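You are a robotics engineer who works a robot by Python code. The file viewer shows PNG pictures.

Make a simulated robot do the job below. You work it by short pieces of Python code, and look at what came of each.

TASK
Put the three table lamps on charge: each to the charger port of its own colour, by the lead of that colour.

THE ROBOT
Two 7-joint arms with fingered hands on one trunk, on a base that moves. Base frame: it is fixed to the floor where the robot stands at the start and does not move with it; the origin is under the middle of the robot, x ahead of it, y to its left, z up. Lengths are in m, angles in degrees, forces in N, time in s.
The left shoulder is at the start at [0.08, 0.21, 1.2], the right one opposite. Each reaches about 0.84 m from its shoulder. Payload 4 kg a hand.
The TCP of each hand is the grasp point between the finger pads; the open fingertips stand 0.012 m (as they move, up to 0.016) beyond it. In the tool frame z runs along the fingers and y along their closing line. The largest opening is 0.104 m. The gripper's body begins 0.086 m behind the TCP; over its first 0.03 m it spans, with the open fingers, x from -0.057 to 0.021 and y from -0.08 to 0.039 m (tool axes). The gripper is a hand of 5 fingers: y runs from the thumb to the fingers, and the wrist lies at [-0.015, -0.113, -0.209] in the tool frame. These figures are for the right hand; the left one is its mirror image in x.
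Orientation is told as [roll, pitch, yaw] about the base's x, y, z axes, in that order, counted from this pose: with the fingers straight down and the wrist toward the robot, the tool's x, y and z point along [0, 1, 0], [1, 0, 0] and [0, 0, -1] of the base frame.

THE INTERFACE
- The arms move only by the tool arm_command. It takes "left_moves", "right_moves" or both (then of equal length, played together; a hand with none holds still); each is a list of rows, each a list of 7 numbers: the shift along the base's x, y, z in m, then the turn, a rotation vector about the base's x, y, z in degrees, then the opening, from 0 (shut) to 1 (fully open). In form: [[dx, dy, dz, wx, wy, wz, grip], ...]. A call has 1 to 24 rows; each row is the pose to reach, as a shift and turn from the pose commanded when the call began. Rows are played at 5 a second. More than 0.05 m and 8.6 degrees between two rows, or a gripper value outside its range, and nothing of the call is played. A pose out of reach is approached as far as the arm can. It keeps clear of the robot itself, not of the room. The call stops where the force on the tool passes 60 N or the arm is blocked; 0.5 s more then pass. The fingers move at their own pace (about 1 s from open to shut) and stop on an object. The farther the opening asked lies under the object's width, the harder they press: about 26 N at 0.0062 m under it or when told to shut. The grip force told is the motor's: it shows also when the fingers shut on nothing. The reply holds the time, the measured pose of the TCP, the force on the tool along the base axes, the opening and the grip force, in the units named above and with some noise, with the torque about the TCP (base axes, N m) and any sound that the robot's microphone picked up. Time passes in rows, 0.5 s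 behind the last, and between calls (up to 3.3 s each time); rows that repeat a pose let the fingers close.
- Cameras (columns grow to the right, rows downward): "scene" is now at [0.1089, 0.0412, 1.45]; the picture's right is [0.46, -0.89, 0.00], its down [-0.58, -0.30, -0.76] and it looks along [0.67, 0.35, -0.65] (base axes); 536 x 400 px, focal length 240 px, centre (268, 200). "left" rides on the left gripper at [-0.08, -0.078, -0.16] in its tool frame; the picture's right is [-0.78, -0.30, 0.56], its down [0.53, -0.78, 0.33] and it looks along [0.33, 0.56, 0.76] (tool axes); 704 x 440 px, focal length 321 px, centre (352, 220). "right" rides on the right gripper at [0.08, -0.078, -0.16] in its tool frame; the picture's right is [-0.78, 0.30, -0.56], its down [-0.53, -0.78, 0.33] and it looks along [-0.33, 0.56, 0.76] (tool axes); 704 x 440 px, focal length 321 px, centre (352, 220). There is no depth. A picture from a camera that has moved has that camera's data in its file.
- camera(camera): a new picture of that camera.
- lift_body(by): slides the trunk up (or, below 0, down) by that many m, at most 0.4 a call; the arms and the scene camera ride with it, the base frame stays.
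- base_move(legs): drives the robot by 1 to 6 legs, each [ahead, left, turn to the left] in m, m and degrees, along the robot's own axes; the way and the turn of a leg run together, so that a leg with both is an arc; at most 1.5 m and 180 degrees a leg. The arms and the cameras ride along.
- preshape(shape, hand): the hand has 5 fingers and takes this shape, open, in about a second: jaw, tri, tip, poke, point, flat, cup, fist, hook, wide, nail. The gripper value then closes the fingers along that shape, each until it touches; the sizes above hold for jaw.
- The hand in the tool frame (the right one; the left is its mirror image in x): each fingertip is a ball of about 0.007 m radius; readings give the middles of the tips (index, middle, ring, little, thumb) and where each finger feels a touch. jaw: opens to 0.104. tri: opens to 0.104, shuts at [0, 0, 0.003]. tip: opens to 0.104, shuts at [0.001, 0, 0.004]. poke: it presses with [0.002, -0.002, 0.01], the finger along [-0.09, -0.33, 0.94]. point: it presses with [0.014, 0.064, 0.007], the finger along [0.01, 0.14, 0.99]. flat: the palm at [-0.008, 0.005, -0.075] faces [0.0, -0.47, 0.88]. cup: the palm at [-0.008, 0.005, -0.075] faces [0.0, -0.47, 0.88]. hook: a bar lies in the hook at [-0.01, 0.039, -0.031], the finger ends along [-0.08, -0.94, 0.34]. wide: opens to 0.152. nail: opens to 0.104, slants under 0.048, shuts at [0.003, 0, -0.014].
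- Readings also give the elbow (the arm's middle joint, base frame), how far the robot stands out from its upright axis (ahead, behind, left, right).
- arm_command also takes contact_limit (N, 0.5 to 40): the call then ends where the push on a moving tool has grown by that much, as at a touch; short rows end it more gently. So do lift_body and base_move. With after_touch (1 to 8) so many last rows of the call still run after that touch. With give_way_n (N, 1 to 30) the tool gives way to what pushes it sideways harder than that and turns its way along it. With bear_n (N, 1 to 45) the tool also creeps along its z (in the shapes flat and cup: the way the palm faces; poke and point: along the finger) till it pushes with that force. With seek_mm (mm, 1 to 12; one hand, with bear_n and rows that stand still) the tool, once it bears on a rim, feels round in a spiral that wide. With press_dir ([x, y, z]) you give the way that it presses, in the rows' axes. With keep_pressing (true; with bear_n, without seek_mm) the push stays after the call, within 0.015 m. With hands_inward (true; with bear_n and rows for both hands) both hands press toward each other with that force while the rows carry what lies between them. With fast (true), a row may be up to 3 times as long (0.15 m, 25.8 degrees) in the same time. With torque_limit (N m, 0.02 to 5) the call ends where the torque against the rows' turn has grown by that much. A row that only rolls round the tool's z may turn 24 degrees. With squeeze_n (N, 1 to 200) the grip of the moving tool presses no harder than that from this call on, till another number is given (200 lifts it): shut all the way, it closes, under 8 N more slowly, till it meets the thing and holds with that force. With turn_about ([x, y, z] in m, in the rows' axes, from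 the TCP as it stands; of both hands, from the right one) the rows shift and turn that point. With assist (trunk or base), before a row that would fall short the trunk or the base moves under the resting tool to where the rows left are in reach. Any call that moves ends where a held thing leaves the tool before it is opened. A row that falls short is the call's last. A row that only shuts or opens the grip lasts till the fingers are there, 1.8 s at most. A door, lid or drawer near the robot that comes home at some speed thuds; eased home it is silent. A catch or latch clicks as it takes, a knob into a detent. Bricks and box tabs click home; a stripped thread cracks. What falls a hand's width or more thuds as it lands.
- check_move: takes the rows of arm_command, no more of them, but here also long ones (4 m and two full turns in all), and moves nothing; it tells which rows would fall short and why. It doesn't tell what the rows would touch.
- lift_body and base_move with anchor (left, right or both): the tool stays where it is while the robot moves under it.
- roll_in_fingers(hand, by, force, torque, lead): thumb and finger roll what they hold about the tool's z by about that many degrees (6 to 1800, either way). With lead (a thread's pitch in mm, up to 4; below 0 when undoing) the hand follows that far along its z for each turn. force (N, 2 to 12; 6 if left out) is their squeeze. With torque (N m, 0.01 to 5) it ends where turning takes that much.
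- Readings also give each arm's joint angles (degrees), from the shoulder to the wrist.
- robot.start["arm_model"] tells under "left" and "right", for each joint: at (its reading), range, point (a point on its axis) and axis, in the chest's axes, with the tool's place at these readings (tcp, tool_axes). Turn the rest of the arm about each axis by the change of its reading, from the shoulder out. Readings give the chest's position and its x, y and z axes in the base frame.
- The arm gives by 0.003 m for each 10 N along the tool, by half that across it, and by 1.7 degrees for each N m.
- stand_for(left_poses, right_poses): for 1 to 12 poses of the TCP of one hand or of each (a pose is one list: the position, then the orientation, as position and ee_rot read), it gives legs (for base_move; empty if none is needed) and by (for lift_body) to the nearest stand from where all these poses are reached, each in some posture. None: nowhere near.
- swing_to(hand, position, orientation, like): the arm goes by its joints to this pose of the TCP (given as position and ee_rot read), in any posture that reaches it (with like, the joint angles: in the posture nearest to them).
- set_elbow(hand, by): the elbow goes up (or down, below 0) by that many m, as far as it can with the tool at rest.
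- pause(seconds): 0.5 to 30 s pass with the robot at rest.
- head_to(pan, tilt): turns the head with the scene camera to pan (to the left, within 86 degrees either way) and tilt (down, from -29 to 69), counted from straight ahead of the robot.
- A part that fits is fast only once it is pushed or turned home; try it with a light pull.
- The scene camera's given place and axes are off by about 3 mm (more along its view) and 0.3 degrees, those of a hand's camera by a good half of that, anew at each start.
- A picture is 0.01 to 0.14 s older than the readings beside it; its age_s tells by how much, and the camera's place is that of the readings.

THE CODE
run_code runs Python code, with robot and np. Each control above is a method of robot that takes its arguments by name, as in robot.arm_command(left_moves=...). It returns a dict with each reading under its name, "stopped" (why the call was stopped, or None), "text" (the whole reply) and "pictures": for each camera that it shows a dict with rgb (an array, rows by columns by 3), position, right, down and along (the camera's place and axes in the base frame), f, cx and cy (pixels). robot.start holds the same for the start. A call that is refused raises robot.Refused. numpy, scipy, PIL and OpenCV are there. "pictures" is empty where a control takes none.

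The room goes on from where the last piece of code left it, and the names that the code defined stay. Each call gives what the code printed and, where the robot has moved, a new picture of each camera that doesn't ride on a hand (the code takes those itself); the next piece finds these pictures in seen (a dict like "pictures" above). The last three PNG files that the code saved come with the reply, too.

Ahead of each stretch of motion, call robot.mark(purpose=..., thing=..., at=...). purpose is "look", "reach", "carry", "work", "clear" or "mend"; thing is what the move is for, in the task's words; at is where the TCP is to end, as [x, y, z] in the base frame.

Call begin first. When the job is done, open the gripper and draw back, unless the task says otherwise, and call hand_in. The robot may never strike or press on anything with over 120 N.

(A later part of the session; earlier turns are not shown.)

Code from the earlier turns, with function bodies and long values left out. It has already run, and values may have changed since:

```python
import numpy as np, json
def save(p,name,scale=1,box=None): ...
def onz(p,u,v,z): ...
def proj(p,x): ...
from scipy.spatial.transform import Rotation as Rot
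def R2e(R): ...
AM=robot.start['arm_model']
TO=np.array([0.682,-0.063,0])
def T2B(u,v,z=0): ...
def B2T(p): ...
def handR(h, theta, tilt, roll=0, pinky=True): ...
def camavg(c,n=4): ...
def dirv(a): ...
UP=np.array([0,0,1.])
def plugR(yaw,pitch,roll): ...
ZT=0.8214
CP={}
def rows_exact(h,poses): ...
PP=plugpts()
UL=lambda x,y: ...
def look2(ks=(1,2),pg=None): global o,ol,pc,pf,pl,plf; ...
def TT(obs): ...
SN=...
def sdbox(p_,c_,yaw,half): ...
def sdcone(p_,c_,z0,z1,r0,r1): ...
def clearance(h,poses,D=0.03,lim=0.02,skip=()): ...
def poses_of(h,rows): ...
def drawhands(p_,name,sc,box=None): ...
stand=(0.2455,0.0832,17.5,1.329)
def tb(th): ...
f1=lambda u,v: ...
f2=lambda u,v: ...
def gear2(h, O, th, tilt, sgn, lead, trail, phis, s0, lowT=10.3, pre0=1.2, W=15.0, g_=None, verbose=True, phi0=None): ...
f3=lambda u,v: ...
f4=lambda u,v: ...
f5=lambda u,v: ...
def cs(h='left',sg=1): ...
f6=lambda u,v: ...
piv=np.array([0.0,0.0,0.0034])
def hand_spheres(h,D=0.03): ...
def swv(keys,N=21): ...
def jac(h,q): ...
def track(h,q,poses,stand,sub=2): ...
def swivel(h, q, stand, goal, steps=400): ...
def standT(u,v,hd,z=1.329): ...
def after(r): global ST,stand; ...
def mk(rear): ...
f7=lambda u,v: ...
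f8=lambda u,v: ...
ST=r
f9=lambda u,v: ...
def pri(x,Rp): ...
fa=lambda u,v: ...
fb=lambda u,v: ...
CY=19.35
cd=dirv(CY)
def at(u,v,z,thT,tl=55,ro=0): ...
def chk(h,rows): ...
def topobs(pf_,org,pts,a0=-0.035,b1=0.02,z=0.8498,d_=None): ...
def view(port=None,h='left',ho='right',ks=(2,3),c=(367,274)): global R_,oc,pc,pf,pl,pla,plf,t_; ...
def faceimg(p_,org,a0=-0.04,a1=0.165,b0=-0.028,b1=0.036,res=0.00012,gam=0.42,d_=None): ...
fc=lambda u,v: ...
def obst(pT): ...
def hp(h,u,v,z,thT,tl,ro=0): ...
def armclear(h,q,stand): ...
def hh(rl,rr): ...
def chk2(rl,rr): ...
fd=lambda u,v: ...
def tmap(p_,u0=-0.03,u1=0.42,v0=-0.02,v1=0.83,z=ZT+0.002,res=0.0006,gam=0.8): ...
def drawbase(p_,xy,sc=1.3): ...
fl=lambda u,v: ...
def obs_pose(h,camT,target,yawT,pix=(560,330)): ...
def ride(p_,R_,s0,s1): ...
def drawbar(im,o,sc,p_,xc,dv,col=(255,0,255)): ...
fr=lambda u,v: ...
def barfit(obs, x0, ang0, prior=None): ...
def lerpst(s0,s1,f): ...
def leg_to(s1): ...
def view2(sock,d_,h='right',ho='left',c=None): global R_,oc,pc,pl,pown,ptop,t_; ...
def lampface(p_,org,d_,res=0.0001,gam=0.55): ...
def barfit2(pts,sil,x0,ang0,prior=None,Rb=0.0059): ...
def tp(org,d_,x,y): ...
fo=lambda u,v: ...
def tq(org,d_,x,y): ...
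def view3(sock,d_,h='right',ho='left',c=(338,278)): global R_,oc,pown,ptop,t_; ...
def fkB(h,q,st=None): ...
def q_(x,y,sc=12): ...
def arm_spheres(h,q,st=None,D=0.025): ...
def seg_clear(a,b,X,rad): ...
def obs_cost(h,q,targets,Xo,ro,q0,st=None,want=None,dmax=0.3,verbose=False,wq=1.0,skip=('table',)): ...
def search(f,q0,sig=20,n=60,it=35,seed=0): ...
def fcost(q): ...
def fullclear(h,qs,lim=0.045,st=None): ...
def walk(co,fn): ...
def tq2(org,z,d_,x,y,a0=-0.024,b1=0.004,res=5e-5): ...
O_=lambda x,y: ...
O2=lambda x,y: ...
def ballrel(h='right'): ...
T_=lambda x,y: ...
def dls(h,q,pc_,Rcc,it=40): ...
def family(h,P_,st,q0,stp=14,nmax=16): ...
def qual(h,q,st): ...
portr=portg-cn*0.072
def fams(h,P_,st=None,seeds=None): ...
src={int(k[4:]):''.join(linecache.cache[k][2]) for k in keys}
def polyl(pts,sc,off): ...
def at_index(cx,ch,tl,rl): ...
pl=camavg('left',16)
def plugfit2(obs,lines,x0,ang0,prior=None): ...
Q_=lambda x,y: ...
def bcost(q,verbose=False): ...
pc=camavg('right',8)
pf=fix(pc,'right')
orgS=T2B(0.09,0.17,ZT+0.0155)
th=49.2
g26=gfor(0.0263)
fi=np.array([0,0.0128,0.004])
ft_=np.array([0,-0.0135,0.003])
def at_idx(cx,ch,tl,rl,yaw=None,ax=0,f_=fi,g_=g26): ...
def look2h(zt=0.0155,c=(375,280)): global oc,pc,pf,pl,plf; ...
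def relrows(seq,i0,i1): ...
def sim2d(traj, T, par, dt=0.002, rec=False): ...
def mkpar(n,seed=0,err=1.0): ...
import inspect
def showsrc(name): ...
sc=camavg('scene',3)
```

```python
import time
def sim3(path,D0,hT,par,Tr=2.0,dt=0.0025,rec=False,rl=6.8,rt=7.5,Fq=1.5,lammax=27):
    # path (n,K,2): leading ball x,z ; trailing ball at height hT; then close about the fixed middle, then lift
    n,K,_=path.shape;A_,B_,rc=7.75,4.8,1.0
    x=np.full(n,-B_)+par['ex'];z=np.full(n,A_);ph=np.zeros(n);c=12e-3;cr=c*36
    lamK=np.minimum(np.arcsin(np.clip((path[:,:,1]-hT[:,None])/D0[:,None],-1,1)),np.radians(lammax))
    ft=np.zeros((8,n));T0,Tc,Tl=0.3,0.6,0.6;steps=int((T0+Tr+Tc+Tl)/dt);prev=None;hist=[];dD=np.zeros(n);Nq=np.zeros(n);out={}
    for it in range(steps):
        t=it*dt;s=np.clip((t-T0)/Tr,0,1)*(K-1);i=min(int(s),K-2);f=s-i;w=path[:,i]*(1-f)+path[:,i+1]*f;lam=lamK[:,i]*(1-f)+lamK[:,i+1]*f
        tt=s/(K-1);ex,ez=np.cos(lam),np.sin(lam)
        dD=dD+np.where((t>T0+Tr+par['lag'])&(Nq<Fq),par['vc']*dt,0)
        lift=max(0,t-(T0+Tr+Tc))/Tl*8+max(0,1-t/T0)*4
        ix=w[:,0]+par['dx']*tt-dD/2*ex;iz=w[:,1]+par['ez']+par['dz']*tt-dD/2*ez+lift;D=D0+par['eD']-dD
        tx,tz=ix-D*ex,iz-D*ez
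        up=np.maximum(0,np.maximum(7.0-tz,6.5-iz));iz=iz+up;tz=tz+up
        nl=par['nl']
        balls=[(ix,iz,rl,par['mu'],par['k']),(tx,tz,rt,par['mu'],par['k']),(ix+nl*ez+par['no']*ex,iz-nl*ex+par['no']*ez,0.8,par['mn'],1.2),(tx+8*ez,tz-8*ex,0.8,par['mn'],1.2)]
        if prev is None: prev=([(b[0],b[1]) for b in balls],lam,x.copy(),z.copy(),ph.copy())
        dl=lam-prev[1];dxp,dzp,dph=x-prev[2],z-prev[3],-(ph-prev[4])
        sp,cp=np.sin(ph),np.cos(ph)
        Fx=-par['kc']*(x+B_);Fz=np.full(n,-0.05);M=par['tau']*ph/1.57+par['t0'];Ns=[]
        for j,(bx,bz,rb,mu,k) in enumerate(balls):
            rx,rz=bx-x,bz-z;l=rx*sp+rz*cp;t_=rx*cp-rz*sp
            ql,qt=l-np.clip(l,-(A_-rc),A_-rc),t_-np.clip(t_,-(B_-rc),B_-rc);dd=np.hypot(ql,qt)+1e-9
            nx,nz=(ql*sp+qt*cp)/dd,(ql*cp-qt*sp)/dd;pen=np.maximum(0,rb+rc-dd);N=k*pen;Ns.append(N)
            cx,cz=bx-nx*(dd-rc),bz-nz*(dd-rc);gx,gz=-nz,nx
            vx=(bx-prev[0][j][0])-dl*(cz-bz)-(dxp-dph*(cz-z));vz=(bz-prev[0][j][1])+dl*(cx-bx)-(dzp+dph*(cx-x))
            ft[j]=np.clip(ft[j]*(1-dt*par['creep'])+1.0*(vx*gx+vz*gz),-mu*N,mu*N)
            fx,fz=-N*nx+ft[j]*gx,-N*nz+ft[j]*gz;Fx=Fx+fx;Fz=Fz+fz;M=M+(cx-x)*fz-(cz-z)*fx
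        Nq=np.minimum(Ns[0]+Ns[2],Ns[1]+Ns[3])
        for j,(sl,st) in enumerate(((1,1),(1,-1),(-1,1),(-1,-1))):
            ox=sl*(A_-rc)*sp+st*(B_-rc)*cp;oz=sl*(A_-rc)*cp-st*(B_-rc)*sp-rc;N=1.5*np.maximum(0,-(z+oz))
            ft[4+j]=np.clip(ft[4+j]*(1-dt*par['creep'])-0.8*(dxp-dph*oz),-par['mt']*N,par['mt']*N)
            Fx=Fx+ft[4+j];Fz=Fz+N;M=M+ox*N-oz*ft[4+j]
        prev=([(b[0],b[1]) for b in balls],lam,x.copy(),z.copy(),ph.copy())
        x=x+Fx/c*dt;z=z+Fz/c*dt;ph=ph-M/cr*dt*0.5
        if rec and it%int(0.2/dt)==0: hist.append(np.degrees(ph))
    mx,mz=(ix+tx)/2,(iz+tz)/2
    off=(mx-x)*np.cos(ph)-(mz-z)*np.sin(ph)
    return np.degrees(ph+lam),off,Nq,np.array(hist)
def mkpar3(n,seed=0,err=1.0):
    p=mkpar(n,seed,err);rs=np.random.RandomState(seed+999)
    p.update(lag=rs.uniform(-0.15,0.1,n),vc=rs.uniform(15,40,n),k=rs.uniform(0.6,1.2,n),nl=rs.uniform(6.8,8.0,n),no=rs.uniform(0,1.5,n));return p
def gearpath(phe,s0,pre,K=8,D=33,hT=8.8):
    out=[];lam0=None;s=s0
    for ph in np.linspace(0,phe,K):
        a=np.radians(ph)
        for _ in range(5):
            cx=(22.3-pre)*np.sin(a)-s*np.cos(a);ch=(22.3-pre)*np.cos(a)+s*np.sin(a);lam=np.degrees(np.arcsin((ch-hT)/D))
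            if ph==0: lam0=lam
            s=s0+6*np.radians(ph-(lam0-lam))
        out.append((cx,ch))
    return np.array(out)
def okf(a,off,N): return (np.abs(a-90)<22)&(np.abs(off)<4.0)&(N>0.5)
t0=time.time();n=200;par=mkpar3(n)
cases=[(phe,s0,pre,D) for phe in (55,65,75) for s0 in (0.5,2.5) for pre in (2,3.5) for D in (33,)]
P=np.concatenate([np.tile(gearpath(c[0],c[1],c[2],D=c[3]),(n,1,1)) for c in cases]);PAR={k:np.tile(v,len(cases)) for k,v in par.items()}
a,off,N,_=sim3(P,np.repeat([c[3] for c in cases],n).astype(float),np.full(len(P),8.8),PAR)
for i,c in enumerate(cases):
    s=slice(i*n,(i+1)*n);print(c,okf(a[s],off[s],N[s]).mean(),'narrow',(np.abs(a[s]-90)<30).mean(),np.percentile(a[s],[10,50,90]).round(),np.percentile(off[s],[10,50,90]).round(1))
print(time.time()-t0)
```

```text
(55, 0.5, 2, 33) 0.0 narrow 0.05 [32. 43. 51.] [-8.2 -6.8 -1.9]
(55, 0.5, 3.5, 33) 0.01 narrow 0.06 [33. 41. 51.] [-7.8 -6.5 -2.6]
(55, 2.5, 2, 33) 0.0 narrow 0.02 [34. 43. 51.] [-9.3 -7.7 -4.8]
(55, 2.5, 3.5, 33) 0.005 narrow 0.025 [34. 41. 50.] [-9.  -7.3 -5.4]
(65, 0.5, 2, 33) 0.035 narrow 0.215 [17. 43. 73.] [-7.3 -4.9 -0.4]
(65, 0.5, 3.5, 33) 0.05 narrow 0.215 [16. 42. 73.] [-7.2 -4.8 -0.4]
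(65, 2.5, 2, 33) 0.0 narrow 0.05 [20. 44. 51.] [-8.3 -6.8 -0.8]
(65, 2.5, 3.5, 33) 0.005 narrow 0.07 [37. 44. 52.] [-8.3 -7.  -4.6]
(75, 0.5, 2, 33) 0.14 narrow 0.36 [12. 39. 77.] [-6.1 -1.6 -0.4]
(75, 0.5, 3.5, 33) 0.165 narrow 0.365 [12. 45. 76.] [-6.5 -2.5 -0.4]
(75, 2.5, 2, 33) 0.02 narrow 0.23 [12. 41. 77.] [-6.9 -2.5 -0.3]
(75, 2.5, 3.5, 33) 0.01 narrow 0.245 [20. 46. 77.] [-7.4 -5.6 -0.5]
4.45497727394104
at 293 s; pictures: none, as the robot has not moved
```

```python
n=12;par=mkpar3(n,err=0)
for c in [(65,0.5,3,33),(75,0.5,3,33),(75,-1,3,33)]:
    P=np.tile(gearpath(c[0],c[1],c[2],D=c[3]),(n,1,1));print(P[0].round(1).tolist())
    a,off,N,H=sim3(P,np.full(n,33.),np.full(n,8.8),par,rec=True)
    for i in range(n): print({k:round(par[k][i],2) for k in('mu','mt','nl','no','tau')},H[:,i].round().astype(int).tolist(),round(a[i]),round(off[i],1))
```

```text
[[-0.5, 19.3], [1.7, 19.3], [3.9, 19.1], [6.1, 18.6], [8.4, 17.9], [10.6, 16.9], [12.8, 15.5], [14.8, 13.9]]
{'mu': np.float64(0.88), 'mt': np.float64(0.62), 'nl': np.float64(7.81), 'no': np.float64(1.23), 'tau': np.float64(2.03)} [0, 1, 5, 9, 15, 21, 27, 33, 39, 45, 51, 58, 62, 62, 62, 57, 45, 36] 46 -6.6
{'mu': np.float64(1.0), 'mt': np.float64(0.85), 'nl': np.float64(6.8), 'no': np.float64(0.28), 'tau': np.float64(2.04)} [0, 1, 5, 9, 15, 21, 27, 33, 39, 45, 51, 57, 58, 55, 53, 44, 35, 31] 41 -6.0
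{'mu': np.float64(0.92), 'mt': np.float64(0.3), 'nl': np.float64(7.74), 'no': np.float64(1.05), 'tau': np.float64(2.86)} [0, 1, 5, 9, 15, 21, 27, 39, 48, 49, 36, 24, 15, 9, 8, 7, 7, 6] 14 -0.4
{'mu': np.float64(0.88), 'mt': np.float64(0.31), 'nl': np.float64(7.8), 'no': np.float64(1.02), 'tau': np.float64(2.2)} [0, 1, 4, 9, 15, 21, 26, 34, 46, 52, 50, 39, 30, 21, 16, 11, 10, 10] 18 -0.4
{'mu': np.float64(0.8), 'mt': np.float64(0.26), 'nl': np.float64(7.93), 'no': np.float64(1.5), 'tau': np.float64(1.4)} [0, 1, 5, 9, 15, 21, 29, 44, 47, 40, 32, 25, 16, 11, 10, 9, 9, 8] 17 -0.4
{'mu': np.float64(0.95), 'mt': np.float64(0.79), 'nl': np.float64(7.97), 'no': np.float64(0.72), 'tau': np.float64(1.59)} [0, 1, 5, 9, 15, 21, 27, 33, 39, 45, 51, 57, 57, 55, 53, 45, 36, 32] 40 -5.7
{'mu': np.float64(0.81), 'mt': np.float64(0.76), 'nl': np.float64(7.8), 'no': np.float64(1.1), 'tau': np.float64(2.24)} [0, 1, 4, 9, 15, 21, 27, 33, 39, 45, 51, 57, 57, 51, 48, 43, 36, 32] 42 -6.2
{'mu': np.float64(1.12), 'mt': np.float64(0.82), 'nl': np.float64(6.88), 'no': np.float64(1.19), 'tau': np.float64(0.65)} [0, 2, 5, 9, 15, 21, 27, 33, 39, 46, 52, 58, 61, 60, 60, 59, 46, 36] 43 -5.4
{'mu': np.float64(1.17), 'mt': np.float64(0.89), 'nl': np.float64(7.28), 'no': np.float64(0.39), 'tau': np.float64(2.17)} [0, 1, 4, 9, 15, 21, 27, 33, 39, 45, 51, 57, 58, 54, 52, 42, 35, 30] 40 -5.3
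{'mu': np.float64(0.77), 'mt': np.float64(0.77), 'nl': np.float64(7.25), 'no': np.float64(0.24), 'tau': np.float64(2.18)} [0, 1, 5, 9, 15, 21, 27, 33, 39, 45, 51, 57, 58, 54, 47, 43, 35, 31] 42 -6.4
{'mu': np.float64(1.05), 'mt': np.float64(0.55), 'nl': np.float64(7.41), 'no': np.float64(1.05), 'tau': np.float64(1.03)} [0, 1, 4, 9, 15, 21, 27, 33, 39, 45, 54, 62, 64, 65, 65, 64, 64, 64] 72 -4.7
{'mu': np.float64(0.87), 'mt': np.float64(0.76), 'nl': np.float64(7.97), 'no': np.float64(1.35), 'tau': np.float64(0.82)} [0, 1, 4, 9, 15, 21, 27, 33, 39, 45, 51, 57, 61, 60, 60, 54, 44, 38] 48 -7.1
[[-0.5, 19.3], [2.0, 19.3], [4.6, 18.9], [7.2, 18.3], [9.8, 17.3], [12.3, 15.9], [14.7, 14.0], [16.8, 11.7]]
{'mu': np.float64(0.88), 'mt': np.float64(0.62), 'nl': np.float64(7.81), 'no': np.float64(1.23), 'tau': np.float64(2.03)} [0, 1, 5, 11, 17, 24, 31, 38, 45, 52, 60, 68, 70, 70, 70, 69, 69, 68] 73 -4.5
{'mu': np.float64(1.0), 'mt': np.float64(0.85), 'nl': np.float64(6.8), 'no': np.float64(0.28), 'tau': np.float64(2.04)} [0, 1, 5, 11, 17, 24, 31, 38, 45, 52, 59, 66, 70, 70, 70, 69, 69, 69] 73 -4.7
{'mu': np.float64(0.92), 'mt': np.float64(0.3), 'nl': np.float64(7.74), 'no': np.float64(1.05), 'tau': np.float64(2.86)} [0, 1, 5, 11, 18, 24, 33, 47, 51, 38, 26, 16, 11, 6, 6, 5, 5, 4] 9 -0.3
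{'mu': np.float64(0.88), 'mt': np.float64(0.31), 'nl': np.float64(7.8), 'no': np.float64(1.02), 'tau': np.float64(2.2)} [0, 1, 5, 10, 17, 24, 31, 43, 52, 48, 38, 28, 20, 14, 11, 9, 9, 9] 13 -0.4
{'mu': np.float64(0.8), 'mt': np.float64(0.26), 'nl': np.float64(7.93), 'no': np.float64(1.5), 'tau': np.float64(1.4)} [0, 1, 5, 10, 17, 24, 39, 48, 41, 33, 26, 20, 14, 10, 10, 10, 9, 9] 14 -0.4
{'mu': np.float64(0.95), 'mt': np.float64(0.79), 'nl': np.float64(7.97), 'no': np.float64(0.72), 'tau': np.float64(1.59)} [0, 1, 5, 11, 17, 24, 31, 38, 45, 52, 59, 68, 72, 72, 72, 72, 72, 72] 77 -4.5
{'mu': np.float64(0.81), 'mt': np.float64(0.76), 'nl': np.float64(7.8), 'no': np.float64(1.1), 'tau': np.float64(2.24)} [0, 1, 5, 10, 17, 24, 31, 38, 45, 52, 59, 67, 71, 71, 71, 70, 70, 70] 75 -4.6
{'mu': np.float64(1.12), 'mt': np.float64(0.82), 'nl': np.float64(6.88), 'no': np.float64(1.19), 'tau': np.float64(0.65)} [0, 2, 5, 11, 18, 24, 31, 38, 45, 53, 60, 70, 74, 74, 74, 74, 74, 74] 79 -4.5
{'mu': np.float64(1.17), 'mt': np.float64(0.89), 'nl': np.float64(7.28), 'no': np.float64(0.39), 'tau': np.float64(2.17)} [0, 1, 5, 10, 17, 24, 31, 38, 45, 52, 59, 66, 69, 69, 68, 69, 68, 68] 73 -4.7
{'mu': np.float64(0.77), 'mt': np.float64(0.77), 'nl': np.float64(7.25), 'no': np.float64(0.24), 'tau': np.float64(2.18)} [0, 1, 5, 11, 17, 24, 31, 38, 45, 52, 59, 67, 71, 71, 71, 70, 70, 70] 75 -4.7
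{'mu': np.float64(1.05), 'mt': np.float64(0.55), 'nl': np.float64(7.41), 'no': np.float64(1.05), 'tau': np.float64(1.03)} [0, 1, 5, 10, 17, 24, 31, 38, 45, 55, 64, 61, 56, 55, 55, 55, 55, 55] 60 -2.3
{'mu': np.float64(0.87), 'mt': np.float64(0.76), 'nl': np.float64(7.97), 'no': np.float64(1.35), 'tau': np.float64(0.82)} [0, 1, 5, 11, 17, 24, 31, 38, 45, 52, 60, 69, 73, 72, 72, 72, 72, 71] 76 -4.5
[[1.0, 19.3], [3.5, 19.0], [6.1, 18.4], [8.6, 17.4], [11.0, 16.1], [13.3, 14.4], [15.5, 12.4], [17.3, 9.9]]
{'mu': np.float64(0.88), 'mt': np.float64(0.62), 'nl': np.float64(7.81), 'no': np.float64(1.23), 'tau': np.float64(2.03)} [0, 1, 5, 11, 19, 26, 33, 40, 47, 57, 64, 69, 67, 67, 67, 67, 67, 66] 68 -3.0
{'mu': np.float64(1.0), 'mt': np.float64(0.85), 'nl': np.float64(6.8), 'no': np.float64(0.28), 'tau': np.float64(2.04)} [0, 1, 5, 11, 19, 26, 33, 40, 47, 54, 61, 69, 73, 73, 73, 73, 73, 73] 74 -3.6
{'mu': np.float64(0.92), 'mt': np.float64(0.3), 'nl': np.float64(7.74), 'no': np.float64(1.05), 'tau': np.float64(2.86)} [0, 1, 5, 11, 19, 32, 44, 47, 34, 22, 14, 8, 6, 4, 3, 3, 3, 3] 4 -0.3
{'mu': np.float64(0.88), 'mt': np.float64(0.31), 'nl': np.float64(7.8), 'no': np.float64(1.02), 'tau': np.float64(2.2)} [0, 1, 5, 11, 19, 28, 42, 49, 46, 35, 26, 19, 13, 10, 9, 8, 7, 7] 9 -0.4
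{'mu': np.float64(0.8), 'mt': np.float64(0.26), 'nl': np.float64(7.93), 'no': np.float64(1.5), 'tau': np.float64(1.4)} [0, 1, 5, 11, 19, 37, 44, 38, 30, 23, 17, 12, 8, 6, 6, 6, 5, 5] 7 -0.4
{'mu': np.float64(0.95), 'mt': np.float64(0.79), 'nl': np.float64(7.97), 'no': np.float64(0.72), 'tau': np.float64(1.59)} [0, 1, 5, 11, 19, 26, 33, 40, 47, 54, 64, 71, 75, 75, 75, 75, 75, 75] 77 -3.6
{'mu': np.float64(0.81), 'mt': np.float64(0.76), 'nl': np.float64(7.8), 'no': np.float64(1.1), 'tau': np.float64(2.24)} [0, 1, 5, 11, 19, 26, 33, 40, 47, 54, 63, 70, 73, 73, 73, 73, 73, 73] 75 -3.5
{'mu': np.float64(1.12), 'mt': np.float64(0.82), 'nl': np.float64(6.88), 'no': np.float64(1.19), 'tau': np.float64(0.65)} [0, 1, 5, 11, 20, 27, 34, 41, 48, 55, 66, 73, 76, 76, 76, 76, 76, 76] 78 -3.6
{'mu': np.float64(1.17), 'mt': np.float64(0.89), 'nl': np.float64(7.28), 'no': np.float64(0.39), 'tau': np.float64(2.17)} [0, 1, 5, 11, 19, 26, 33, 40, 47, 54, 61, 69, 73, 73, 73, 73, 73, 72] 74 -3.6
{'mu': np.float64(0.77), 'mt': np.float64(0.77), 'nl': np.float64(7.25), 'no': np.float64(0.24), 'tau': np.float64(2.18)} [0, 1, 5, 11, 19, 26, 33, 40, 47, 54, 62, 70, 73, 73, 73, 73, 73, 73] 74 -3.6
{'mu': np.float64(1.05), 'mt': np.float64(0.55), 'nl': np.float64(7.41), 'no': np.float64(1.05), 'tau': np.float64(1.03)} [0, 1, 5, 11, 19, 26, 33, 40, 52, 60, 61, 56, 52, 51, 51, 51, 50, 50] 52 -1.1
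{'mu': np.float64(0.87), 'mt': np.float64(0.76), 'nl': np.float64(7.97), 'no': np.float64(1.35), 'tau': np.float64(0.82)} [0, 1, 5, 11, 19, 26, 33, 40, 47, 55, 65, 71, 74, 74, 74, 74, 74, 74] 76 -3.5
at 293 s; pictures: none, as the robot has not moved
```

```python
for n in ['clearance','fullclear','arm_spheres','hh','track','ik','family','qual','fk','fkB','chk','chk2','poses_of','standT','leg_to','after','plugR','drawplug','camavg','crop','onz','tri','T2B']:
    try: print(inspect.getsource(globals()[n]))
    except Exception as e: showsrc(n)
print(piv,fi,ft_,g26,PP)
print(robot.start['arm_model']['left'])
```

```text
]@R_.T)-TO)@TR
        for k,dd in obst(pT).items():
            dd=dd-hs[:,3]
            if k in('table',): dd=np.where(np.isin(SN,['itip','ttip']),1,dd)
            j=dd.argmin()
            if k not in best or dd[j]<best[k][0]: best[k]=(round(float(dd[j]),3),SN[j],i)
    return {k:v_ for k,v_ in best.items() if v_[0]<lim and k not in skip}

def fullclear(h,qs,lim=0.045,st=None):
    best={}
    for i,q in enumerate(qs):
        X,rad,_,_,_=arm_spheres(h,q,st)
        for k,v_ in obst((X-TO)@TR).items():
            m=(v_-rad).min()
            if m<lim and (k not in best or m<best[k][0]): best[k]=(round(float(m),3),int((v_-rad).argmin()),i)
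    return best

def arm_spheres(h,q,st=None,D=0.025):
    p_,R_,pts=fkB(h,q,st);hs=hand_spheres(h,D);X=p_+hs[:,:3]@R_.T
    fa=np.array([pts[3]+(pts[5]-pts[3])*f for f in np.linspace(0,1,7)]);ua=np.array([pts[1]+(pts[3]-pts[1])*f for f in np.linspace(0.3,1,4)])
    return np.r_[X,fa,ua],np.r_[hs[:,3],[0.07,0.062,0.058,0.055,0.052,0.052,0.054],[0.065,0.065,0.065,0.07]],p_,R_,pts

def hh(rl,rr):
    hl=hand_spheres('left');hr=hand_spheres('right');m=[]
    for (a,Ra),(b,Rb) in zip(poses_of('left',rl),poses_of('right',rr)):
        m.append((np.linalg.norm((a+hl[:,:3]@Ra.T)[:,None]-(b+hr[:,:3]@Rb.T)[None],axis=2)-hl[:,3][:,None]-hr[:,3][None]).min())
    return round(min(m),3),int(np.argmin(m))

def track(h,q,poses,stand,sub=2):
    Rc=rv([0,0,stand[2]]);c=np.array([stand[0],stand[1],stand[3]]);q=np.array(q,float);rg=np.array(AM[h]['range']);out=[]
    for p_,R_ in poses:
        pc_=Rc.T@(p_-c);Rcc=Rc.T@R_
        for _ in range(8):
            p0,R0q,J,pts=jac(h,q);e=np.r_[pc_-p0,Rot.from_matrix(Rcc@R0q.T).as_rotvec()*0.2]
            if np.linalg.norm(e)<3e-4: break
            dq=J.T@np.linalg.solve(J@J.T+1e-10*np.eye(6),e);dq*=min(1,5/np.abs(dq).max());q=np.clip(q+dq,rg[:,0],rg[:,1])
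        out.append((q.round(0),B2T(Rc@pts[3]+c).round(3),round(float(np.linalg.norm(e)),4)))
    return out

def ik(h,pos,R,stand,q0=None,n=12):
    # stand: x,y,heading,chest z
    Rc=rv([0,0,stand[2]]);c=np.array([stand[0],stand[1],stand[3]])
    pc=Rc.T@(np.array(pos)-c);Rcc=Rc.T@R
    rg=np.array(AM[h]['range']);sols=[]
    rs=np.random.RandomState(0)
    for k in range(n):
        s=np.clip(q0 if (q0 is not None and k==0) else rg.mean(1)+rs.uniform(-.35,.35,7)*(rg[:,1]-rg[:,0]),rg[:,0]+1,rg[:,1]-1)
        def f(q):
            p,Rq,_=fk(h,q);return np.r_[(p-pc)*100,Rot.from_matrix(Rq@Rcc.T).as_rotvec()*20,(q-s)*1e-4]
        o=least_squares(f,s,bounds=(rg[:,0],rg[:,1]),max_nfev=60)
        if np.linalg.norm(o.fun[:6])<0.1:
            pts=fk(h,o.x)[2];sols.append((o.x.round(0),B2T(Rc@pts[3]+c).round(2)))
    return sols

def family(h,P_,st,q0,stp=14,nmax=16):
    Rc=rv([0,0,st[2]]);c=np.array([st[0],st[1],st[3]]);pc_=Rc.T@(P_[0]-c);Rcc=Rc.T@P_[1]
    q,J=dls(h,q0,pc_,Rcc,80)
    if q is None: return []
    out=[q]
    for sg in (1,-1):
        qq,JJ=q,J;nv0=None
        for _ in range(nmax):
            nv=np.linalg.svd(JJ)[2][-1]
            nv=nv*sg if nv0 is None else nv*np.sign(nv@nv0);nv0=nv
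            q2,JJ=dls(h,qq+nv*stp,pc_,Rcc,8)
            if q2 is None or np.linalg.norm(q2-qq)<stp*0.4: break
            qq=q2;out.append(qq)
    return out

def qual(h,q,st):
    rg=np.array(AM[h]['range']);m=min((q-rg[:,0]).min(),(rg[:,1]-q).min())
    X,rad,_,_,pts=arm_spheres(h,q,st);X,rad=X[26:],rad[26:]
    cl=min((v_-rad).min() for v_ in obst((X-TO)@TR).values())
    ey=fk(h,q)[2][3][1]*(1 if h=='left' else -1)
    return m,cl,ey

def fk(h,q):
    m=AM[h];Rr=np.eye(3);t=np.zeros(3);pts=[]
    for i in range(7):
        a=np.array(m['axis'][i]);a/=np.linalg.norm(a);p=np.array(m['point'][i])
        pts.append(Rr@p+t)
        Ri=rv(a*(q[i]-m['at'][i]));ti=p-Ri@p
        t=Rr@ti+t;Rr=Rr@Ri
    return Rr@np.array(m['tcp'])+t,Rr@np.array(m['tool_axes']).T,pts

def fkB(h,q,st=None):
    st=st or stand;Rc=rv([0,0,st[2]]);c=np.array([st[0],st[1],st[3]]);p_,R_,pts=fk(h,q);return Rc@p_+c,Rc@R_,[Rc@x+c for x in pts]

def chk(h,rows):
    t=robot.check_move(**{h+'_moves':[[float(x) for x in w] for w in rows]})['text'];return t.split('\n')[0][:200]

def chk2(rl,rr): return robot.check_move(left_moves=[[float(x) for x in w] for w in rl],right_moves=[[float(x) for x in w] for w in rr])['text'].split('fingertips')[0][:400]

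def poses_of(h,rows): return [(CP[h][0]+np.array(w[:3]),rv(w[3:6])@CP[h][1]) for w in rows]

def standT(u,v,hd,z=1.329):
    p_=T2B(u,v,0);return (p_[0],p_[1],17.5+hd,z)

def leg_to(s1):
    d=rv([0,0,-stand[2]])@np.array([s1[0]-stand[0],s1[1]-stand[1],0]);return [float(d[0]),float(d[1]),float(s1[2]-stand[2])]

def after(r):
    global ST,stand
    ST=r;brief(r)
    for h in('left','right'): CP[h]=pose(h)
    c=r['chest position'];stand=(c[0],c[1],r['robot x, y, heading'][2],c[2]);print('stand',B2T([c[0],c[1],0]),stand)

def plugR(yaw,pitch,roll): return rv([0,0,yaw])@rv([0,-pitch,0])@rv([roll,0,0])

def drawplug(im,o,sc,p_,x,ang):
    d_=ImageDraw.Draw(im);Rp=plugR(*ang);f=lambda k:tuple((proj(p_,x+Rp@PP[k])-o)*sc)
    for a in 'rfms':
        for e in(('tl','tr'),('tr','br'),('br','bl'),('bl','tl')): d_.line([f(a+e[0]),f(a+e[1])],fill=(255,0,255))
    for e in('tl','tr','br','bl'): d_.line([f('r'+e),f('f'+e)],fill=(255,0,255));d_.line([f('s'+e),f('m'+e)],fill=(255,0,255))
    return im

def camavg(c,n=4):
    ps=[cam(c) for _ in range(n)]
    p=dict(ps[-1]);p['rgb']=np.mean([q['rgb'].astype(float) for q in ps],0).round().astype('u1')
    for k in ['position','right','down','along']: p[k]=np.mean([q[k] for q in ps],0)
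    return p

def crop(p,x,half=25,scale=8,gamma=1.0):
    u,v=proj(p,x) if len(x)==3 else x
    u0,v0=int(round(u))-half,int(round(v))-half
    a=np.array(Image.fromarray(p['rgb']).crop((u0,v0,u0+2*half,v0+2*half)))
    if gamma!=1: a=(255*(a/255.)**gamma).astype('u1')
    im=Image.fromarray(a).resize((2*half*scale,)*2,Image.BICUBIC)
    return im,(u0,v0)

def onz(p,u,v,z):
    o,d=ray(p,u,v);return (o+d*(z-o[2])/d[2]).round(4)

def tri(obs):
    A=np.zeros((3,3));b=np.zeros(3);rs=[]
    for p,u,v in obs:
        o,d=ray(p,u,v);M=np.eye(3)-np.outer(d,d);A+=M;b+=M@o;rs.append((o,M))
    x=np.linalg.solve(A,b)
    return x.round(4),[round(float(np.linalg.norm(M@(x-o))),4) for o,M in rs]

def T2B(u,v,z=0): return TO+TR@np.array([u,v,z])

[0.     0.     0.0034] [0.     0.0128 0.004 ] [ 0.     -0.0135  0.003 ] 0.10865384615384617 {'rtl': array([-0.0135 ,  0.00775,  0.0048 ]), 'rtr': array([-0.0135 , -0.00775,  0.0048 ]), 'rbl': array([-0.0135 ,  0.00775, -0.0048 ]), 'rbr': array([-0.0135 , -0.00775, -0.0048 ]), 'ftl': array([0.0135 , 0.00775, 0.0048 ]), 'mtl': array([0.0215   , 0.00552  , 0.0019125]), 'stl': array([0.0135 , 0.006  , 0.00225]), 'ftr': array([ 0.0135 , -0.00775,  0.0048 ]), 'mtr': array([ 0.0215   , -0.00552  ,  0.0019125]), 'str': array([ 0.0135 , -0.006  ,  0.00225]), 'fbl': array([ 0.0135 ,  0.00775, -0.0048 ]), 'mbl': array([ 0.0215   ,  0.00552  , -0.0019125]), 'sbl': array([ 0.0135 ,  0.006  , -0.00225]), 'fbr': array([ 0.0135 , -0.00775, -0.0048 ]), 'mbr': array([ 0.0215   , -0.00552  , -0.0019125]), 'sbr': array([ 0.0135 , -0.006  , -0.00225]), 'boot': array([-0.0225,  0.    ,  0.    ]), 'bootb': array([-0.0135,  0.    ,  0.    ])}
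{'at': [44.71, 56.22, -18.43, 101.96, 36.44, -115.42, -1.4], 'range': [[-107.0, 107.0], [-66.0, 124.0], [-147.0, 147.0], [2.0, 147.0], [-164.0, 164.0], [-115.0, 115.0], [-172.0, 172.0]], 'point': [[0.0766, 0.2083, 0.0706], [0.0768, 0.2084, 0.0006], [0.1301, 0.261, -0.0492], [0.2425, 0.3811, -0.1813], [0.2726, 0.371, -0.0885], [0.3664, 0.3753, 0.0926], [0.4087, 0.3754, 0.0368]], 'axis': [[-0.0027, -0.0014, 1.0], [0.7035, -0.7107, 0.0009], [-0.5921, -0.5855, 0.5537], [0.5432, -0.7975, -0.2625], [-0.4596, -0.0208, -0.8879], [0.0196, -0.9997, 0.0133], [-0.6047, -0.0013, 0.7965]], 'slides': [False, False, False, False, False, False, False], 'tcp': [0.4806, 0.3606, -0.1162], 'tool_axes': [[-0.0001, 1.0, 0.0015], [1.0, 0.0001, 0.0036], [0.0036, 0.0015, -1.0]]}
at 293 s; pictures: none, as the robot has not moved
```

```python
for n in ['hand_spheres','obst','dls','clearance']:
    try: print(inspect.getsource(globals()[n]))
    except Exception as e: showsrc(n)
print(SN,np.round(hand_spheres('right'),3).tolist())
print(AM['right']['range'],TO,orgS,B2T(orgS),cd,portr)
```

```text
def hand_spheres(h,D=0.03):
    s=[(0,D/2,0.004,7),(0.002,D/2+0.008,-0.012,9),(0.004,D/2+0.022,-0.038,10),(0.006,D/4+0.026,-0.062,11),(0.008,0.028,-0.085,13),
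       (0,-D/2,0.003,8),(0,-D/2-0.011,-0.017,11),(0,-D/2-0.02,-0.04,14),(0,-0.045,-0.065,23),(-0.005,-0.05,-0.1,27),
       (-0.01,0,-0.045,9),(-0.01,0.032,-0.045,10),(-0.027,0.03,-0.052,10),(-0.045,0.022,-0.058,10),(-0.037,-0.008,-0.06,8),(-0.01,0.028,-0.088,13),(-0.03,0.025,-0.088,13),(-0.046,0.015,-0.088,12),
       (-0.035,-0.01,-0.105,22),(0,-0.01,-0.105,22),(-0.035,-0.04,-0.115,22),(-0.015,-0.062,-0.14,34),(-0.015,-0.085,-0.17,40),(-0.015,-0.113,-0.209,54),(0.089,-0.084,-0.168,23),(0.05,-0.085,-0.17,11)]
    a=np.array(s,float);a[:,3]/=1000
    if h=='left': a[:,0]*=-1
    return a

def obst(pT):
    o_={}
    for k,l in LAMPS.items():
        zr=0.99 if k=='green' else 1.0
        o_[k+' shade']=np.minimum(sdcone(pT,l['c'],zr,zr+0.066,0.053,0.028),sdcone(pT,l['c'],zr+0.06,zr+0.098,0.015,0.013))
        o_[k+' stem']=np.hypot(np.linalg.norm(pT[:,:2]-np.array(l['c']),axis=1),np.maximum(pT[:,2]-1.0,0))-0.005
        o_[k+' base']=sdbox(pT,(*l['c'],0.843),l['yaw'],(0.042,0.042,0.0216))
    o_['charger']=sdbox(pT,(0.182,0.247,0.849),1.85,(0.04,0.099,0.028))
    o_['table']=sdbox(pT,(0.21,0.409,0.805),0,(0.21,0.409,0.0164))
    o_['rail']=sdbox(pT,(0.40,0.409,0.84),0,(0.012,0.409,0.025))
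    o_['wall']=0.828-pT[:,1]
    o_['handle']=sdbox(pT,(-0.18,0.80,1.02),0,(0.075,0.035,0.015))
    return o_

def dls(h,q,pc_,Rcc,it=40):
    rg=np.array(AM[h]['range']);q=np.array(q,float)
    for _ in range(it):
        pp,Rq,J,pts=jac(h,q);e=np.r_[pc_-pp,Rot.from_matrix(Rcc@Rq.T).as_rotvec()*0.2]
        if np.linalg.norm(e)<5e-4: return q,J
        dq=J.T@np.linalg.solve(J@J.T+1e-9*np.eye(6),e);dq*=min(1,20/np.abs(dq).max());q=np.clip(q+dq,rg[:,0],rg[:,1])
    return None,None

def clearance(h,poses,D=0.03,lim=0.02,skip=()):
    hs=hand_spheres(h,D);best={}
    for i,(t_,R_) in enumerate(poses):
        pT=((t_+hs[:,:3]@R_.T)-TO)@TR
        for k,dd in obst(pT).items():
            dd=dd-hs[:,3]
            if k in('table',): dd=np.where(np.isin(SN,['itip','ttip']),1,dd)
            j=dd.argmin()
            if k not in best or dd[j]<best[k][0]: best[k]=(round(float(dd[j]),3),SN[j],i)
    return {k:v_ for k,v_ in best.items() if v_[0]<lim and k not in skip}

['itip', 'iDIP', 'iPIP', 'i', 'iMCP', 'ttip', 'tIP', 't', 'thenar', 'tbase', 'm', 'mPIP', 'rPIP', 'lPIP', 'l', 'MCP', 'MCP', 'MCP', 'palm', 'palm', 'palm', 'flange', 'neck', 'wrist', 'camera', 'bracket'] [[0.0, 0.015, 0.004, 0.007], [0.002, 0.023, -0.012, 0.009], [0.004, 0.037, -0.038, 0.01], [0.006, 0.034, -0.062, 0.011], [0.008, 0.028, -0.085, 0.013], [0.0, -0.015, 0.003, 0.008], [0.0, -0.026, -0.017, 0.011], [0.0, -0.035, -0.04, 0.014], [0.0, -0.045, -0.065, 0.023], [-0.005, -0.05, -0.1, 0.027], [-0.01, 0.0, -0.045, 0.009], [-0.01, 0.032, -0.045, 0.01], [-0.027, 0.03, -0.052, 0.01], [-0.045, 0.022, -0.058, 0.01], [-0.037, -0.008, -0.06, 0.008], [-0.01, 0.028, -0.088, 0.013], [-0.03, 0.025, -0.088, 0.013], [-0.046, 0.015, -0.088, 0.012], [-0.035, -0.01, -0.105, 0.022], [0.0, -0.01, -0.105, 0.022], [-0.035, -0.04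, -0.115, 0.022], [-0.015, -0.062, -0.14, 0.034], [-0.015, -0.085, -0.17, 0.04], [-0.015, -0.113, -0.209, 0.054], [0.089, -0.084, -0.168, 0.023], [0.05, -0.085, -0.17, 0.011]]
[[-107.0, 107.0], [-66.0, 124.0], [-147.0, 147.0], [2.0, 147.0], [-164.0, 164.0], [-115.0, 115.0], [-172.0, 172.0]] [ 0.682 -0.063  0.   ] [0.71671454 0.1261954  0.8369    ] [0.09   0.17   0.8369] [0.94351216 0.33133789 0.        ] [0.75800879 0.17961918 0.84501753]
at 293 s; pictures: none, as the robot has not moved
```

```python
def dense(h,D):
    a=hand_spheres(h,D);out=list(a);nm=list(SN)
    for i,j in ((0,1),(1,2),(2,3),(3,4),(5,6),(6,7),(7,8),(10,11),(11,15),(12,16),(13,17),(14,13),(11,12),(12,13)):
        for f in (0.33,0.67): out.append(a[i]*(1-f)+a[j]*f);nm.append(SN[i]+'-'+SN[j])
    return np.array(out),nm
def hclear(PL,DL,PR,DR):
    (hl,nl),(hr,nr)=dense('left',DL),dense('right',DR)
    M=np.linalg.norm((PL[0]+hl[:,:3]@PL[1].T)[:,None]-(PR[0]+hr[:,:3]@PR[1].T)[None],axis=2)-hl[:,3][:,None]-hr[:,3][None]
    i,j=np.unravel_index(M.argmin(),M.shape);return round(M.min()*1e3,1),nl[i],nr[j]
def hold(h,X,Rp,ax,tilt,roll):
    R_=Rp@handR(h,0,tilt,roll);return (X+Rp[:,0]*ax-R_@piv,R_)
I3=np.eye(3);Z3=np.zeros(3)
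for tR in (20,10,0,-10,-20):
    print(tR,[hclear(hold('left',Z3,I3,-0.003,52,0),DL,hold('right',Z3,I3,aR,tR,90),0.0236) for aR in (0.006,0.009) for DL in (0.0295,0.04)])
# plug now
Xc=onz(pf,*proj(pf,np.r_[orgS[:2],ZT+0.0155]+dirv(th-90)*0.0072+dirv(th)*0.0006),ZT+0.0155);Xc[2]=ZT+0.00775;h0=th+3.5;print(B2T(Xc),h0)
for tR in (10,0,-10):
    Pk=hold('right',Xc+UP*0.002,plugR(h0,0,0),0.007,tR,0)
    print(tR,clearance('right',[Pk],0.036,0.03))
    for dh,df in ((0,0),(15,0),(22,0),(22,0.04),(30,0.02)):
        st=(stand[0]+df*np.cos(0.3),stand[1]+df*np.sin(0.3),stand[2]+dh,stand[3])
        q=track('right',ST['right_joint angles'],[(CP['right'][0],CP['right'][1])]+[hold('right',Xc+UP*(0.08-0.078*f),plugR(h0-100*(1-f),0,0),0.007,tR,0) for f in np.linspace(0,1,10)],st)[-1]
        print('   ',dh,df,q)
```

```text
20 [(np.float64(1.8), 'itip-iDIP', 'iDIP'), (np.float64(2.9), 'iDIP', 'iDIP-iPIP'), (np.float64(3.1), 'itip', 'ttip-tIP'), (np.float64(4.2), 'itip', 'ttip-tIP')]
10 [(np.float64(2.5), 'itip', 'ttip-tIP'), (np.float64(3.8), 'itip', 'ttip-tIP'), (np.float64(3.9), 'itip', 'ttip-tIP'), (np.float64(4.9), 'itip', 'ttip-tIP')]
0 [(np.float64(3.0), 'itip', 'ttip-tIP'), (np.float64(4.5), 'itip', 'ttip-tIP'), (np.float64(4.5), 'itip', 'ttip-tIP'), (np.float64(5.9), 'itip', 'ttip-tIP')]
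-10 [(np.float64(3.6), 'itip', 'ttip-tIP'), (np.float64(5.7), 'itip', 'ttip-tIP'), (np.float64(5.2), 'itip', 'ttip-tIP'), (np.float64(7.2), 'itip', 'ttip-tIP')]
-20 [(np.float64(4.3), 'itip', 'ttip-tIP'), (np.float64(7.0), 'itip', 'ttip-tIP'), (np.float64(6.1), 'itip', 'ttip-tIP'), (np.float64(8.5), 'itip', 'ttip-tIP')]
[0.0944 0.1642 0.8292] 52.7
10 {'charger': (0.019, 't', 0), 'table': (0.016, 'iDIP', 0)}
    0 0 (array([ -39.,   77.,  -27.,    2.,   64.,  -85., -125.]), array([-0.142,  0.   ,  1.104]), 0.029)
    15 0 (array([ -15.,   56.,  -29.,   42.,   62.,  -94., -105.]), array([-0.129, -0.051,  1.006]), 0.0002)
    22 0 (array([  -6.,   49.,  -28.,   53.,   60.,  -97., -101.]), array([-0.123, -0.054,  0.982]), 0.0001)
    22 0.04 (array([ -4.,  42., -28.,  66.,  58., -99., -97.]), array([-0.112, -0.061,  0.955]), 0.0)
    30 0.02 (array([   4.,   39.,  -25.,   69.,   55., -102.,  -97.]), array([-0.114, -0.049,  0.946]), 0.0)
0 {'charger': (0.01, 'thenar', 0), 'table': (0.016, 'iDIP', 0)}
    0 0 (array([ -45.,   90.,  -22.,    2.,   58.,  -85., -124.]), array([-0.136,  0.031,  1.171]), 0.2029)
    15 0 (array([ -21.,   65.,  -26.,   24.,   59.,  -97., -106.]), array([-0.105, -0.019,  1.045]), 0.0)
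    22 0 (array([ -11.,   57.,  -25.,   39.,   57., -101., -100.]), array([-0.099, -0.029,  1.011]), 0.0001)
    22 0.04 (array([  -9.,   48.,  -26.,   54.,   57., -104.,  -93.]), array([-0.087, -0.041,  0.977]), 0.0)
    30 0.02 (array([  -0.,   45.,  -23.,   58.,   54., -107.,  -93.]), array([-0.088, -0.032,  0.967]), 0.0)
-10 {'charger': (0.002, 'thenar', 0), 'table': (0.016, 'iDIP', 0)}
    0 0 (array([ -46.,   98.,  -19.,    2.,   53.,  -87., -119.]), array([-0.139,  0.04 ,  1.216]), 0.3043)
    15 0 (array([ -31.,   83.,  -23.,    2.,   55.,  -93., -114.]), array([-0.083,  0.033,  1.135]), 0.112)
    22 0 (array([ -18.,   67.,  -23.,   17.,   55., -102., -102.]), array([-0.074,  0.003,  1.056]), 0.0)
    22 0.04 (array([ -14.,   55.,  -24.,   40.,   56., -107.,  -92.]), array([-0.064, -0.019,  1.005]), 0.0)
    30 0.02 (array([  -5.,   52.,  -22.,   45.,   53., -110.,  -91.]), array([-0.065, -0.013,  0.992]), 0.0)
at 293 s; pictures: none, as the robot has not moved
```

```python
from scipy.spatial.transform import Slerp
def interp(A,B,n):
    sl=Slerp([0,1],Rot.from_matrix([A[1],B[1]]));return [(A[0]*(1-f)+B[0]*f,sl(f).as_matrix()) for f in np.linspace(0,1,n+1)[1:]]
qR=np.array(ST['right_joint angles']);qL=np.array(ST['left_joint angles'])
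for tR in (12,16,20,25):
    for dy in (0,-6,-12):
        Pk=hold('right',Xc+UP*0.002,plugR(h0+dy,0,0),0.007,tR,0);Pa=(Pk[0]+UP*0.05,Pk[1])
        tr=track('right',qR,interp(CP['right'],Pa,14)+interp(Pa,Pk,3),stand);print(tR,dy,tr[-1],min(t[0][3] for t in tr))
print(R2e(CP['left'][1]),np.degrees(Rot.from_matrix(handR('left',th,50,0).T@CP['left'][1]).as_rotvec()))
```

```text
12 0 (array([ -37.,   71.,  -16.,    8.,   54.,  -87., -122.]), array([-0.15 , -0.008,  1.077]), 0.0) 8.0
12 -6 (array([ -35.,   66.,  -17.,   20.,   54.,  -87., -113.]), array([-0.162, -0.019,  1.049]), 0.0) 20.0
12 -12 (array([ -34.,   61.,  -17.,   28.,   54.,  -85., -105.]), array([-0.172, -0.027,  1.03 ]), 0.0) 28.0
16 0 (array([ -35.,   65.,  -17.,   21.,   56.,  -88., -120.]), array([-0.162, -0.022,  1.047]), 0.0) 21.0
16 -6 (array([ -33.,   61.,  -18.,   29.,   55.,  -86., -113.]), array([-0.173, -0.03 ,  1.028]), 0.0) 29.0
16 -12 (array([ -32.,   57.,  -18.,   36.,   55.,  -84., -105.]), array([-0.183, -0.036,  1.012]), 0.0) 33.0
20 0 (array([ -33.,   61.,  -18.,   29.,   57.,  -87., -120.]), array([-0.174, -0.033,  1.027]), 0.0) 29.0
20 -6 (array([ -31.,   57.,  -19.,   36.,   56.,  -85., -113.]), array([-0.184, -0.039,  1.011]), 0.0) 34.0
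20 -12 (array([ -30.,   54.,  -19.,   42.,   55.,  -82., -106.]), array([-0.194, -0.044,  0.998]), 0.0) 34.0
25 0 (array([ -30.,   56.,  -19.,   36.,   59.,  -85., -122.]), array([-0.187, -0.044,  1.007]), 0.0) 34.0
25 -6 (array([ -29.,   53.,  -20.,   42.,   58.,  -82., -115.]), array([-0.198, -0.049,  0.993]), 0.0) 34.0
25 -12 (array([ -28.,   50.,  -21.,   48.,   56.,  -79., -108.]), array([-0.209, -0.053,  0.982]), 0.0) 35.0
[ 50.         -15.92623924 -40.8       ] [-10.23718925  -0.         -12.20020707]
at 293 s; pictures: none, as the robot has not moved
```

```python
tR=16;aR=0.008;hk=h0-3
Pk=hold('right',Xc+UP*0.002,plugR(hk,0,0),aR,tR,0);Pa=(Pk[0]+UP*0.05,Pk[1])
qk=track('right',qR,interp(CP['right'],Pa,14)+interp(Pa,Pk,3),stand)[-1][0];print(qk)
INS=hold('left',portr-cd*0.024,plugR(CY,0,0),-0.003,52,0)
res=[]
for u,v in ((0.08,0.16),(0.1,0.19),(0.06,0.13)):
  for zz in (0.09,0.12):
    for hd in (15,30,45):
      for pit in (0,15):
        for lam in (-30,-20,-10):
            X=T2B(u,v,ZT+zz);Rp=plugR(hd,pit,lam)
            PR=hold('right',X,Rp,aR,tR,90);PL=hold('left',X,Rp,-0.003,52,0)
            trR=track('right',qk,interp(Pk,Pa,2)+interp(Pa,PR,8),stand);trL=track('left',qL,interp(CP['left'],PL,6),stand);trI=track('left',trL[-1][0],interp(PL,INS,6),stand)
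            if max(t[2] for t in trR+trL+trI)>0.001: continue
            cR=qual('right',trR[-1][0],stand);cL=qual('left',trL[-1][0],stand)
            c1=min([v_[0] for v_ in clearance('right',[PR],0.024,0.2).values()]);c2=min([v_[0] for v_ in clearance('left',[PL],0.03,0.2).values()])
            res.append((u,v,zz,hd,pit,lam,trR[-1][0].tolist(),trL[-1][0].tolist(),round(cR[0]),round(min(cR[1],c1),3),round(min(cL[1],c2),3),min(abs(t[0][5]) for t in trL+trI),trI[-1][0].tolist()))
res.sort(key=lambda r_:-min(r_[8]/20,r_[9]/0.03,r_[10]/0.03,r_[11]/25))
for r_ in res[:16]: print(r_)
print(len(res))
```

```text
[ -34.   63.  -17.   24.   55.  -87. -117.]
(0.06, 0.13, 0.12, 15, 0, -10, [-31.0, 34.0, 22.0, 41.0, 105.0, -93.0, -110.0], [-60.0, -35.0, 48.0, 135.0, 20.0, -40.0, -50.0], 22, 0.044, 0.1, np.float64(28.0), [-62.0, -44.0, 52.0, 118.0, 25.0, -28.0, -56.0])
(0.06, 0.13, 0.12, 15, 0, -20, [-30.0, 33.0, 18.0, 50.0, 98.0, -89.0, -104.0], [-64.0, -48.0, 46.0, 132.0, 10.0, -20.0, -27.0], 26, 0.075, 0.098, np.float64(20.0), [-72.0, -53.0, 51.0, 118.0, 10.0, -24.0, -31.0])
(0.08, 0.16, 0.12, 15, 0, -10, [-34.0, 39.0, 23.0, 34.0, 104.0, -90.0, -114.0], [-67.0, -48.0, 57.0, 133.0, 27.0, -32.0, -44.0], 25, 0.023, 0.083, np.float64(26.0), [-65.0, -47.0, 52.0, 118.0, 21.0, -26.0, -48.0])
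(0.06, 0.13, 0.09, 15, 0, -10, [-29.0, 36.0, 22.0, 32.0, 104.0, -95.0, -117.0], [-61.0, -40.0, 43.0, 131.0, 12.0, -32.0, -42.0], 20, 0.023, 0.086, np.float64(26.0), [-66.0, -48.0, 52.0, 118.0, 19.0, -26.0, -45.0])
(0.06, 0.13, 0.12, 15, 15, -10, [-28.0, 40.0, 20.0, 30.0, 104.0, -101.0, -128.0], [-54.0, -42.0, 31.0, 131.0, -18.0, -20.0, -28.0], 14, 0.04, 0.099, np.float64(20.0), [-74.0, -55.0, 51.0, 118.0, 5.0, -24.0, -24.0])
(0.06, 0.13, 0.12, 30, 0, -30, [-25.0, 47.0, 12.0, 35.0, 88.0, -100.0, -105.0], [-31.0, -35.0, 15.0, 131.0, -29.0, -17.0, -6.0], 15, 0.088, 0.1, np.float64(17.0), [-76.0, -57.0, 50.0, 118.0, -0.0, -24.0, -16.0])
(0.06, 0.13, 0.09, 15, 0, -20, [-29.0, 33.0, 18.0, 43.0, 98.0, -90.0, -110.0], [-62.0, -47.0, 41.0, 127.0, 1.0, -15.0, -21.0], 25, 0.047, 0.082, np.float64(15.0), [-74.0, -55.0, 51.0, 118.0, 5.0, -24.0, -23.0])
(0.06, 0.13, 0.12, 30, 0, -20, [-25.0, 49.0, 15.0, 24.0, 92.0, -103.0, -110.0], [-35.0, -30.0, 17.0, 134.0, -16.0, -33.0, -25.0], 12, 0.076, 0.101, np.float64(26.0), [-66.0, -48.0, 52.0, 118.0, 19.0, -26.0, -45.0])
(0.08, 0.16, 0.12, 15, 15, -10, [-30.0, 46.0, 21.0, 20.0, 103.0, -99.0, -133.0], [-57.0, -49.0, 40.0, 130.0, -13.0, -14.0, -25.0], 16, 0.02, 0.082, np.float64(14.0), [-75.0, -56.0, 51.0, 118.0, 2.0, -24.0, -20.0])
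(0.06, 0.13, 0.09, 15, 15, -10, [-26.0, 43.0, 19.0, 18.0, 102.0, -104.0, -136.0], [-50.0, -41.0, 27.0, 126.0, -28.0, -14.0, -22.0], 11, 0.02, 0.082, np.float64(14.0), [-76.0, -57.0, 50.0, 118.0, -0.0, -24.0, -16.0])
(0.08, 0.16, 0.12, 15, 0, -20, [-33.0, 37.0, 18.0, 44.0, 98.0, -86.0, -108.0], [-67.0, -58.0, 51.0, 130.0, 15.0, -13.0, -22.0], 29, np.float64(0.056), 0.082, np.float64(13.0), [-73.0, -54.0, 51.0, 118.0, 7.0, -24.0, -28.0])
(0.08, 0.16, 0.12, 30, 0, -30, [-27.0, 52.0, 12.0, 26.0, 87.0, -97.0, -109.0], [-39.0, -40.0, 28.0, 130.0, -18.0, -13.0, -8.0], 18, 0.069, 0.083, np.float64(13.0), [-77.0, -58.0, 50.0, 118.0, -2.0, -24.0, -14.0])
(0.08, 0.16, 0.12, 30, 0, -20, [-26.0, 56.0, 15.0, 10.0, 91.0, -100.0, -117.0], [-43.0, -35.0, 31.0, 134.0, -4.0, -29.0, -27.0], 8, np.float64(0.058), 0.084, np.float64(25.0), [-69.0, -50.0, 52.0, 118.0, 15.0, -25.0, -38.0])
(0.06, 0.13, 0.09, 30, 0, -30, [-24.0, 48.0, 11.0, 27.0, 87.0, -101.0, -112.0], [-26.0, -36.0, 11.0, 125.0, -38.0, -10.0, 1.0], 14, 0.061, 0.077, np.float64(10.0), [-79.0, -60.0, 50.0, 118.0, -6.0, -24.0, -7.0])
(0.06, 0.13, 0.09, 30, 0, -20, [-23.0, 53.0, 14.0, 10.0, 90.0, -104.0, -120.0], [-34.0, -32.0, 14.0, 129.0, -23.0, -26.0, -18.0], 8, 0.047, 0.082, np.float64(24.0), [-70.0, -52.0, 51.0, 118.0, 12.0, -24.0, -34.0])
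(0.1, 0.19, 0.12, 30, 0, -30, [-29.0, 60.0, 12.0, 11.0, 86.0, -93.0, -116.0], [-45.0, -45.0, 39.0, 128.0, -9.0, -9.0, -7.0], 9, 0.054, 0.068, np.float64(9.0), [-77.0, -58.0, 50.0, 118.0, -3.0, -24.0, -12.0])
39
at 293 s; pictures: none, as the robot has not moved
```

```python
X=T2B(0.07,0.135,ZT+0.115);RpH=plugR(18,0,-14)
PR=hold('right',X,RpH,aR,tR,90);PL=hold('left',X,RpH,-0.003,52,0)
def full(h,poses,g=0.2):
    r=robot.check_move(**{h+'_moves':[[float(x) for x in w] for w in rows_exact(h,[p+(g,) for p in poses])]});return r['text'][:600]
print(full('right',interp(CP['right'],Pa,4)+[Pk,Pa]+interp(Pa,PR,4)))
print(full('left',interp(CP['left'],PL,3)+interp(PL,INS,3)))
for st in (stand,stand[:2]+(stand[2]+15,stand[3])):
    trR=track('right',qR,interp(CP['right'],Pa,14)+[Pk,Pa]+interp(Pa,PR,8),st);trL=track('left',qL,[CP['left']]*3+interp(CP['left'],PL,6)+interp(PL,INS,6),st)
    print(trR[14],trR[-1],trL[8],trL[-1],sep='\n');print(fullclear('right',[t[0] for t in trR],0.05,st),fullclear('left',[t[0] for t in trL],0.05,st))
```

```text
every row is in reach
right fingertips at the last pose, as now bent (base frame): [[0.714, 0.09, 0.941], [0.727, 0.033, 0.946], [0.743, 0.026, 0.947], [0.755, 0.021, 0.948], [0.719, 0.087, 0.931]]
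every row is in reach
left fingertips at the last pose, as now bent (base frame): [[0.736, 0.159, 0.844], [0.698, 0.164, 0.883], [0.701, 0.168, 0.901], [0.702, 0.169, 0.914], [0.727, 0.184, 0.846]]
(array([ -34.,   63.,  -17.,   24.,   55.,  -87., -117.]), array([-0.167, -0.026,  1.038]), 0.0001)
(array([ -29.,   39.,   20.,   35.,  100.,  -94., -111.]), array([-0.251, -0.038,  0.945]), 0.0003)
(array([-59., -38.,  46., 133.,  15., -33., -42.]), array([-0.252,  0.518,  0.963]), 0.0)
(array([-66., -47.,  52., 118.,  20., -26., -47.]), array([-0.23 ,  0.552,  0.995]), 0.0)
{'charger': (0.013, 0, 6), 'table': (-0.001, 5, 14)} {'charger': (0.017, 5, 14), 'table': (0.002, 5, 2)}
(array([ -14.,   49.,  -22.,   52.,   56.,  -92., -105.]), array([-0.153, -0.051,  0.979]), 0.0)
(array([ -13.,   25.,   11.,   56.,  109.,  -90., -105.]), array([-0.259, -0.045,  0.909]), 0.0)
(array([-34.,  -9.,  21., 124.,  28., -49., -77.]), array([-0.32 ,  0.403,  0.896]), 0.0)
(array([-31.,  -7.,  30., 110.,  34., -51., -99.]), array([-0.319,  0.392,  0.895]), 0.0)
{'charger': (0.011, 0, 5), 'table': (0.006, 0, 14)} {'charger': (0.016, 5, 14), 'table': (-0.001, 5, 2)}
at 293 s; pictures: scene
```

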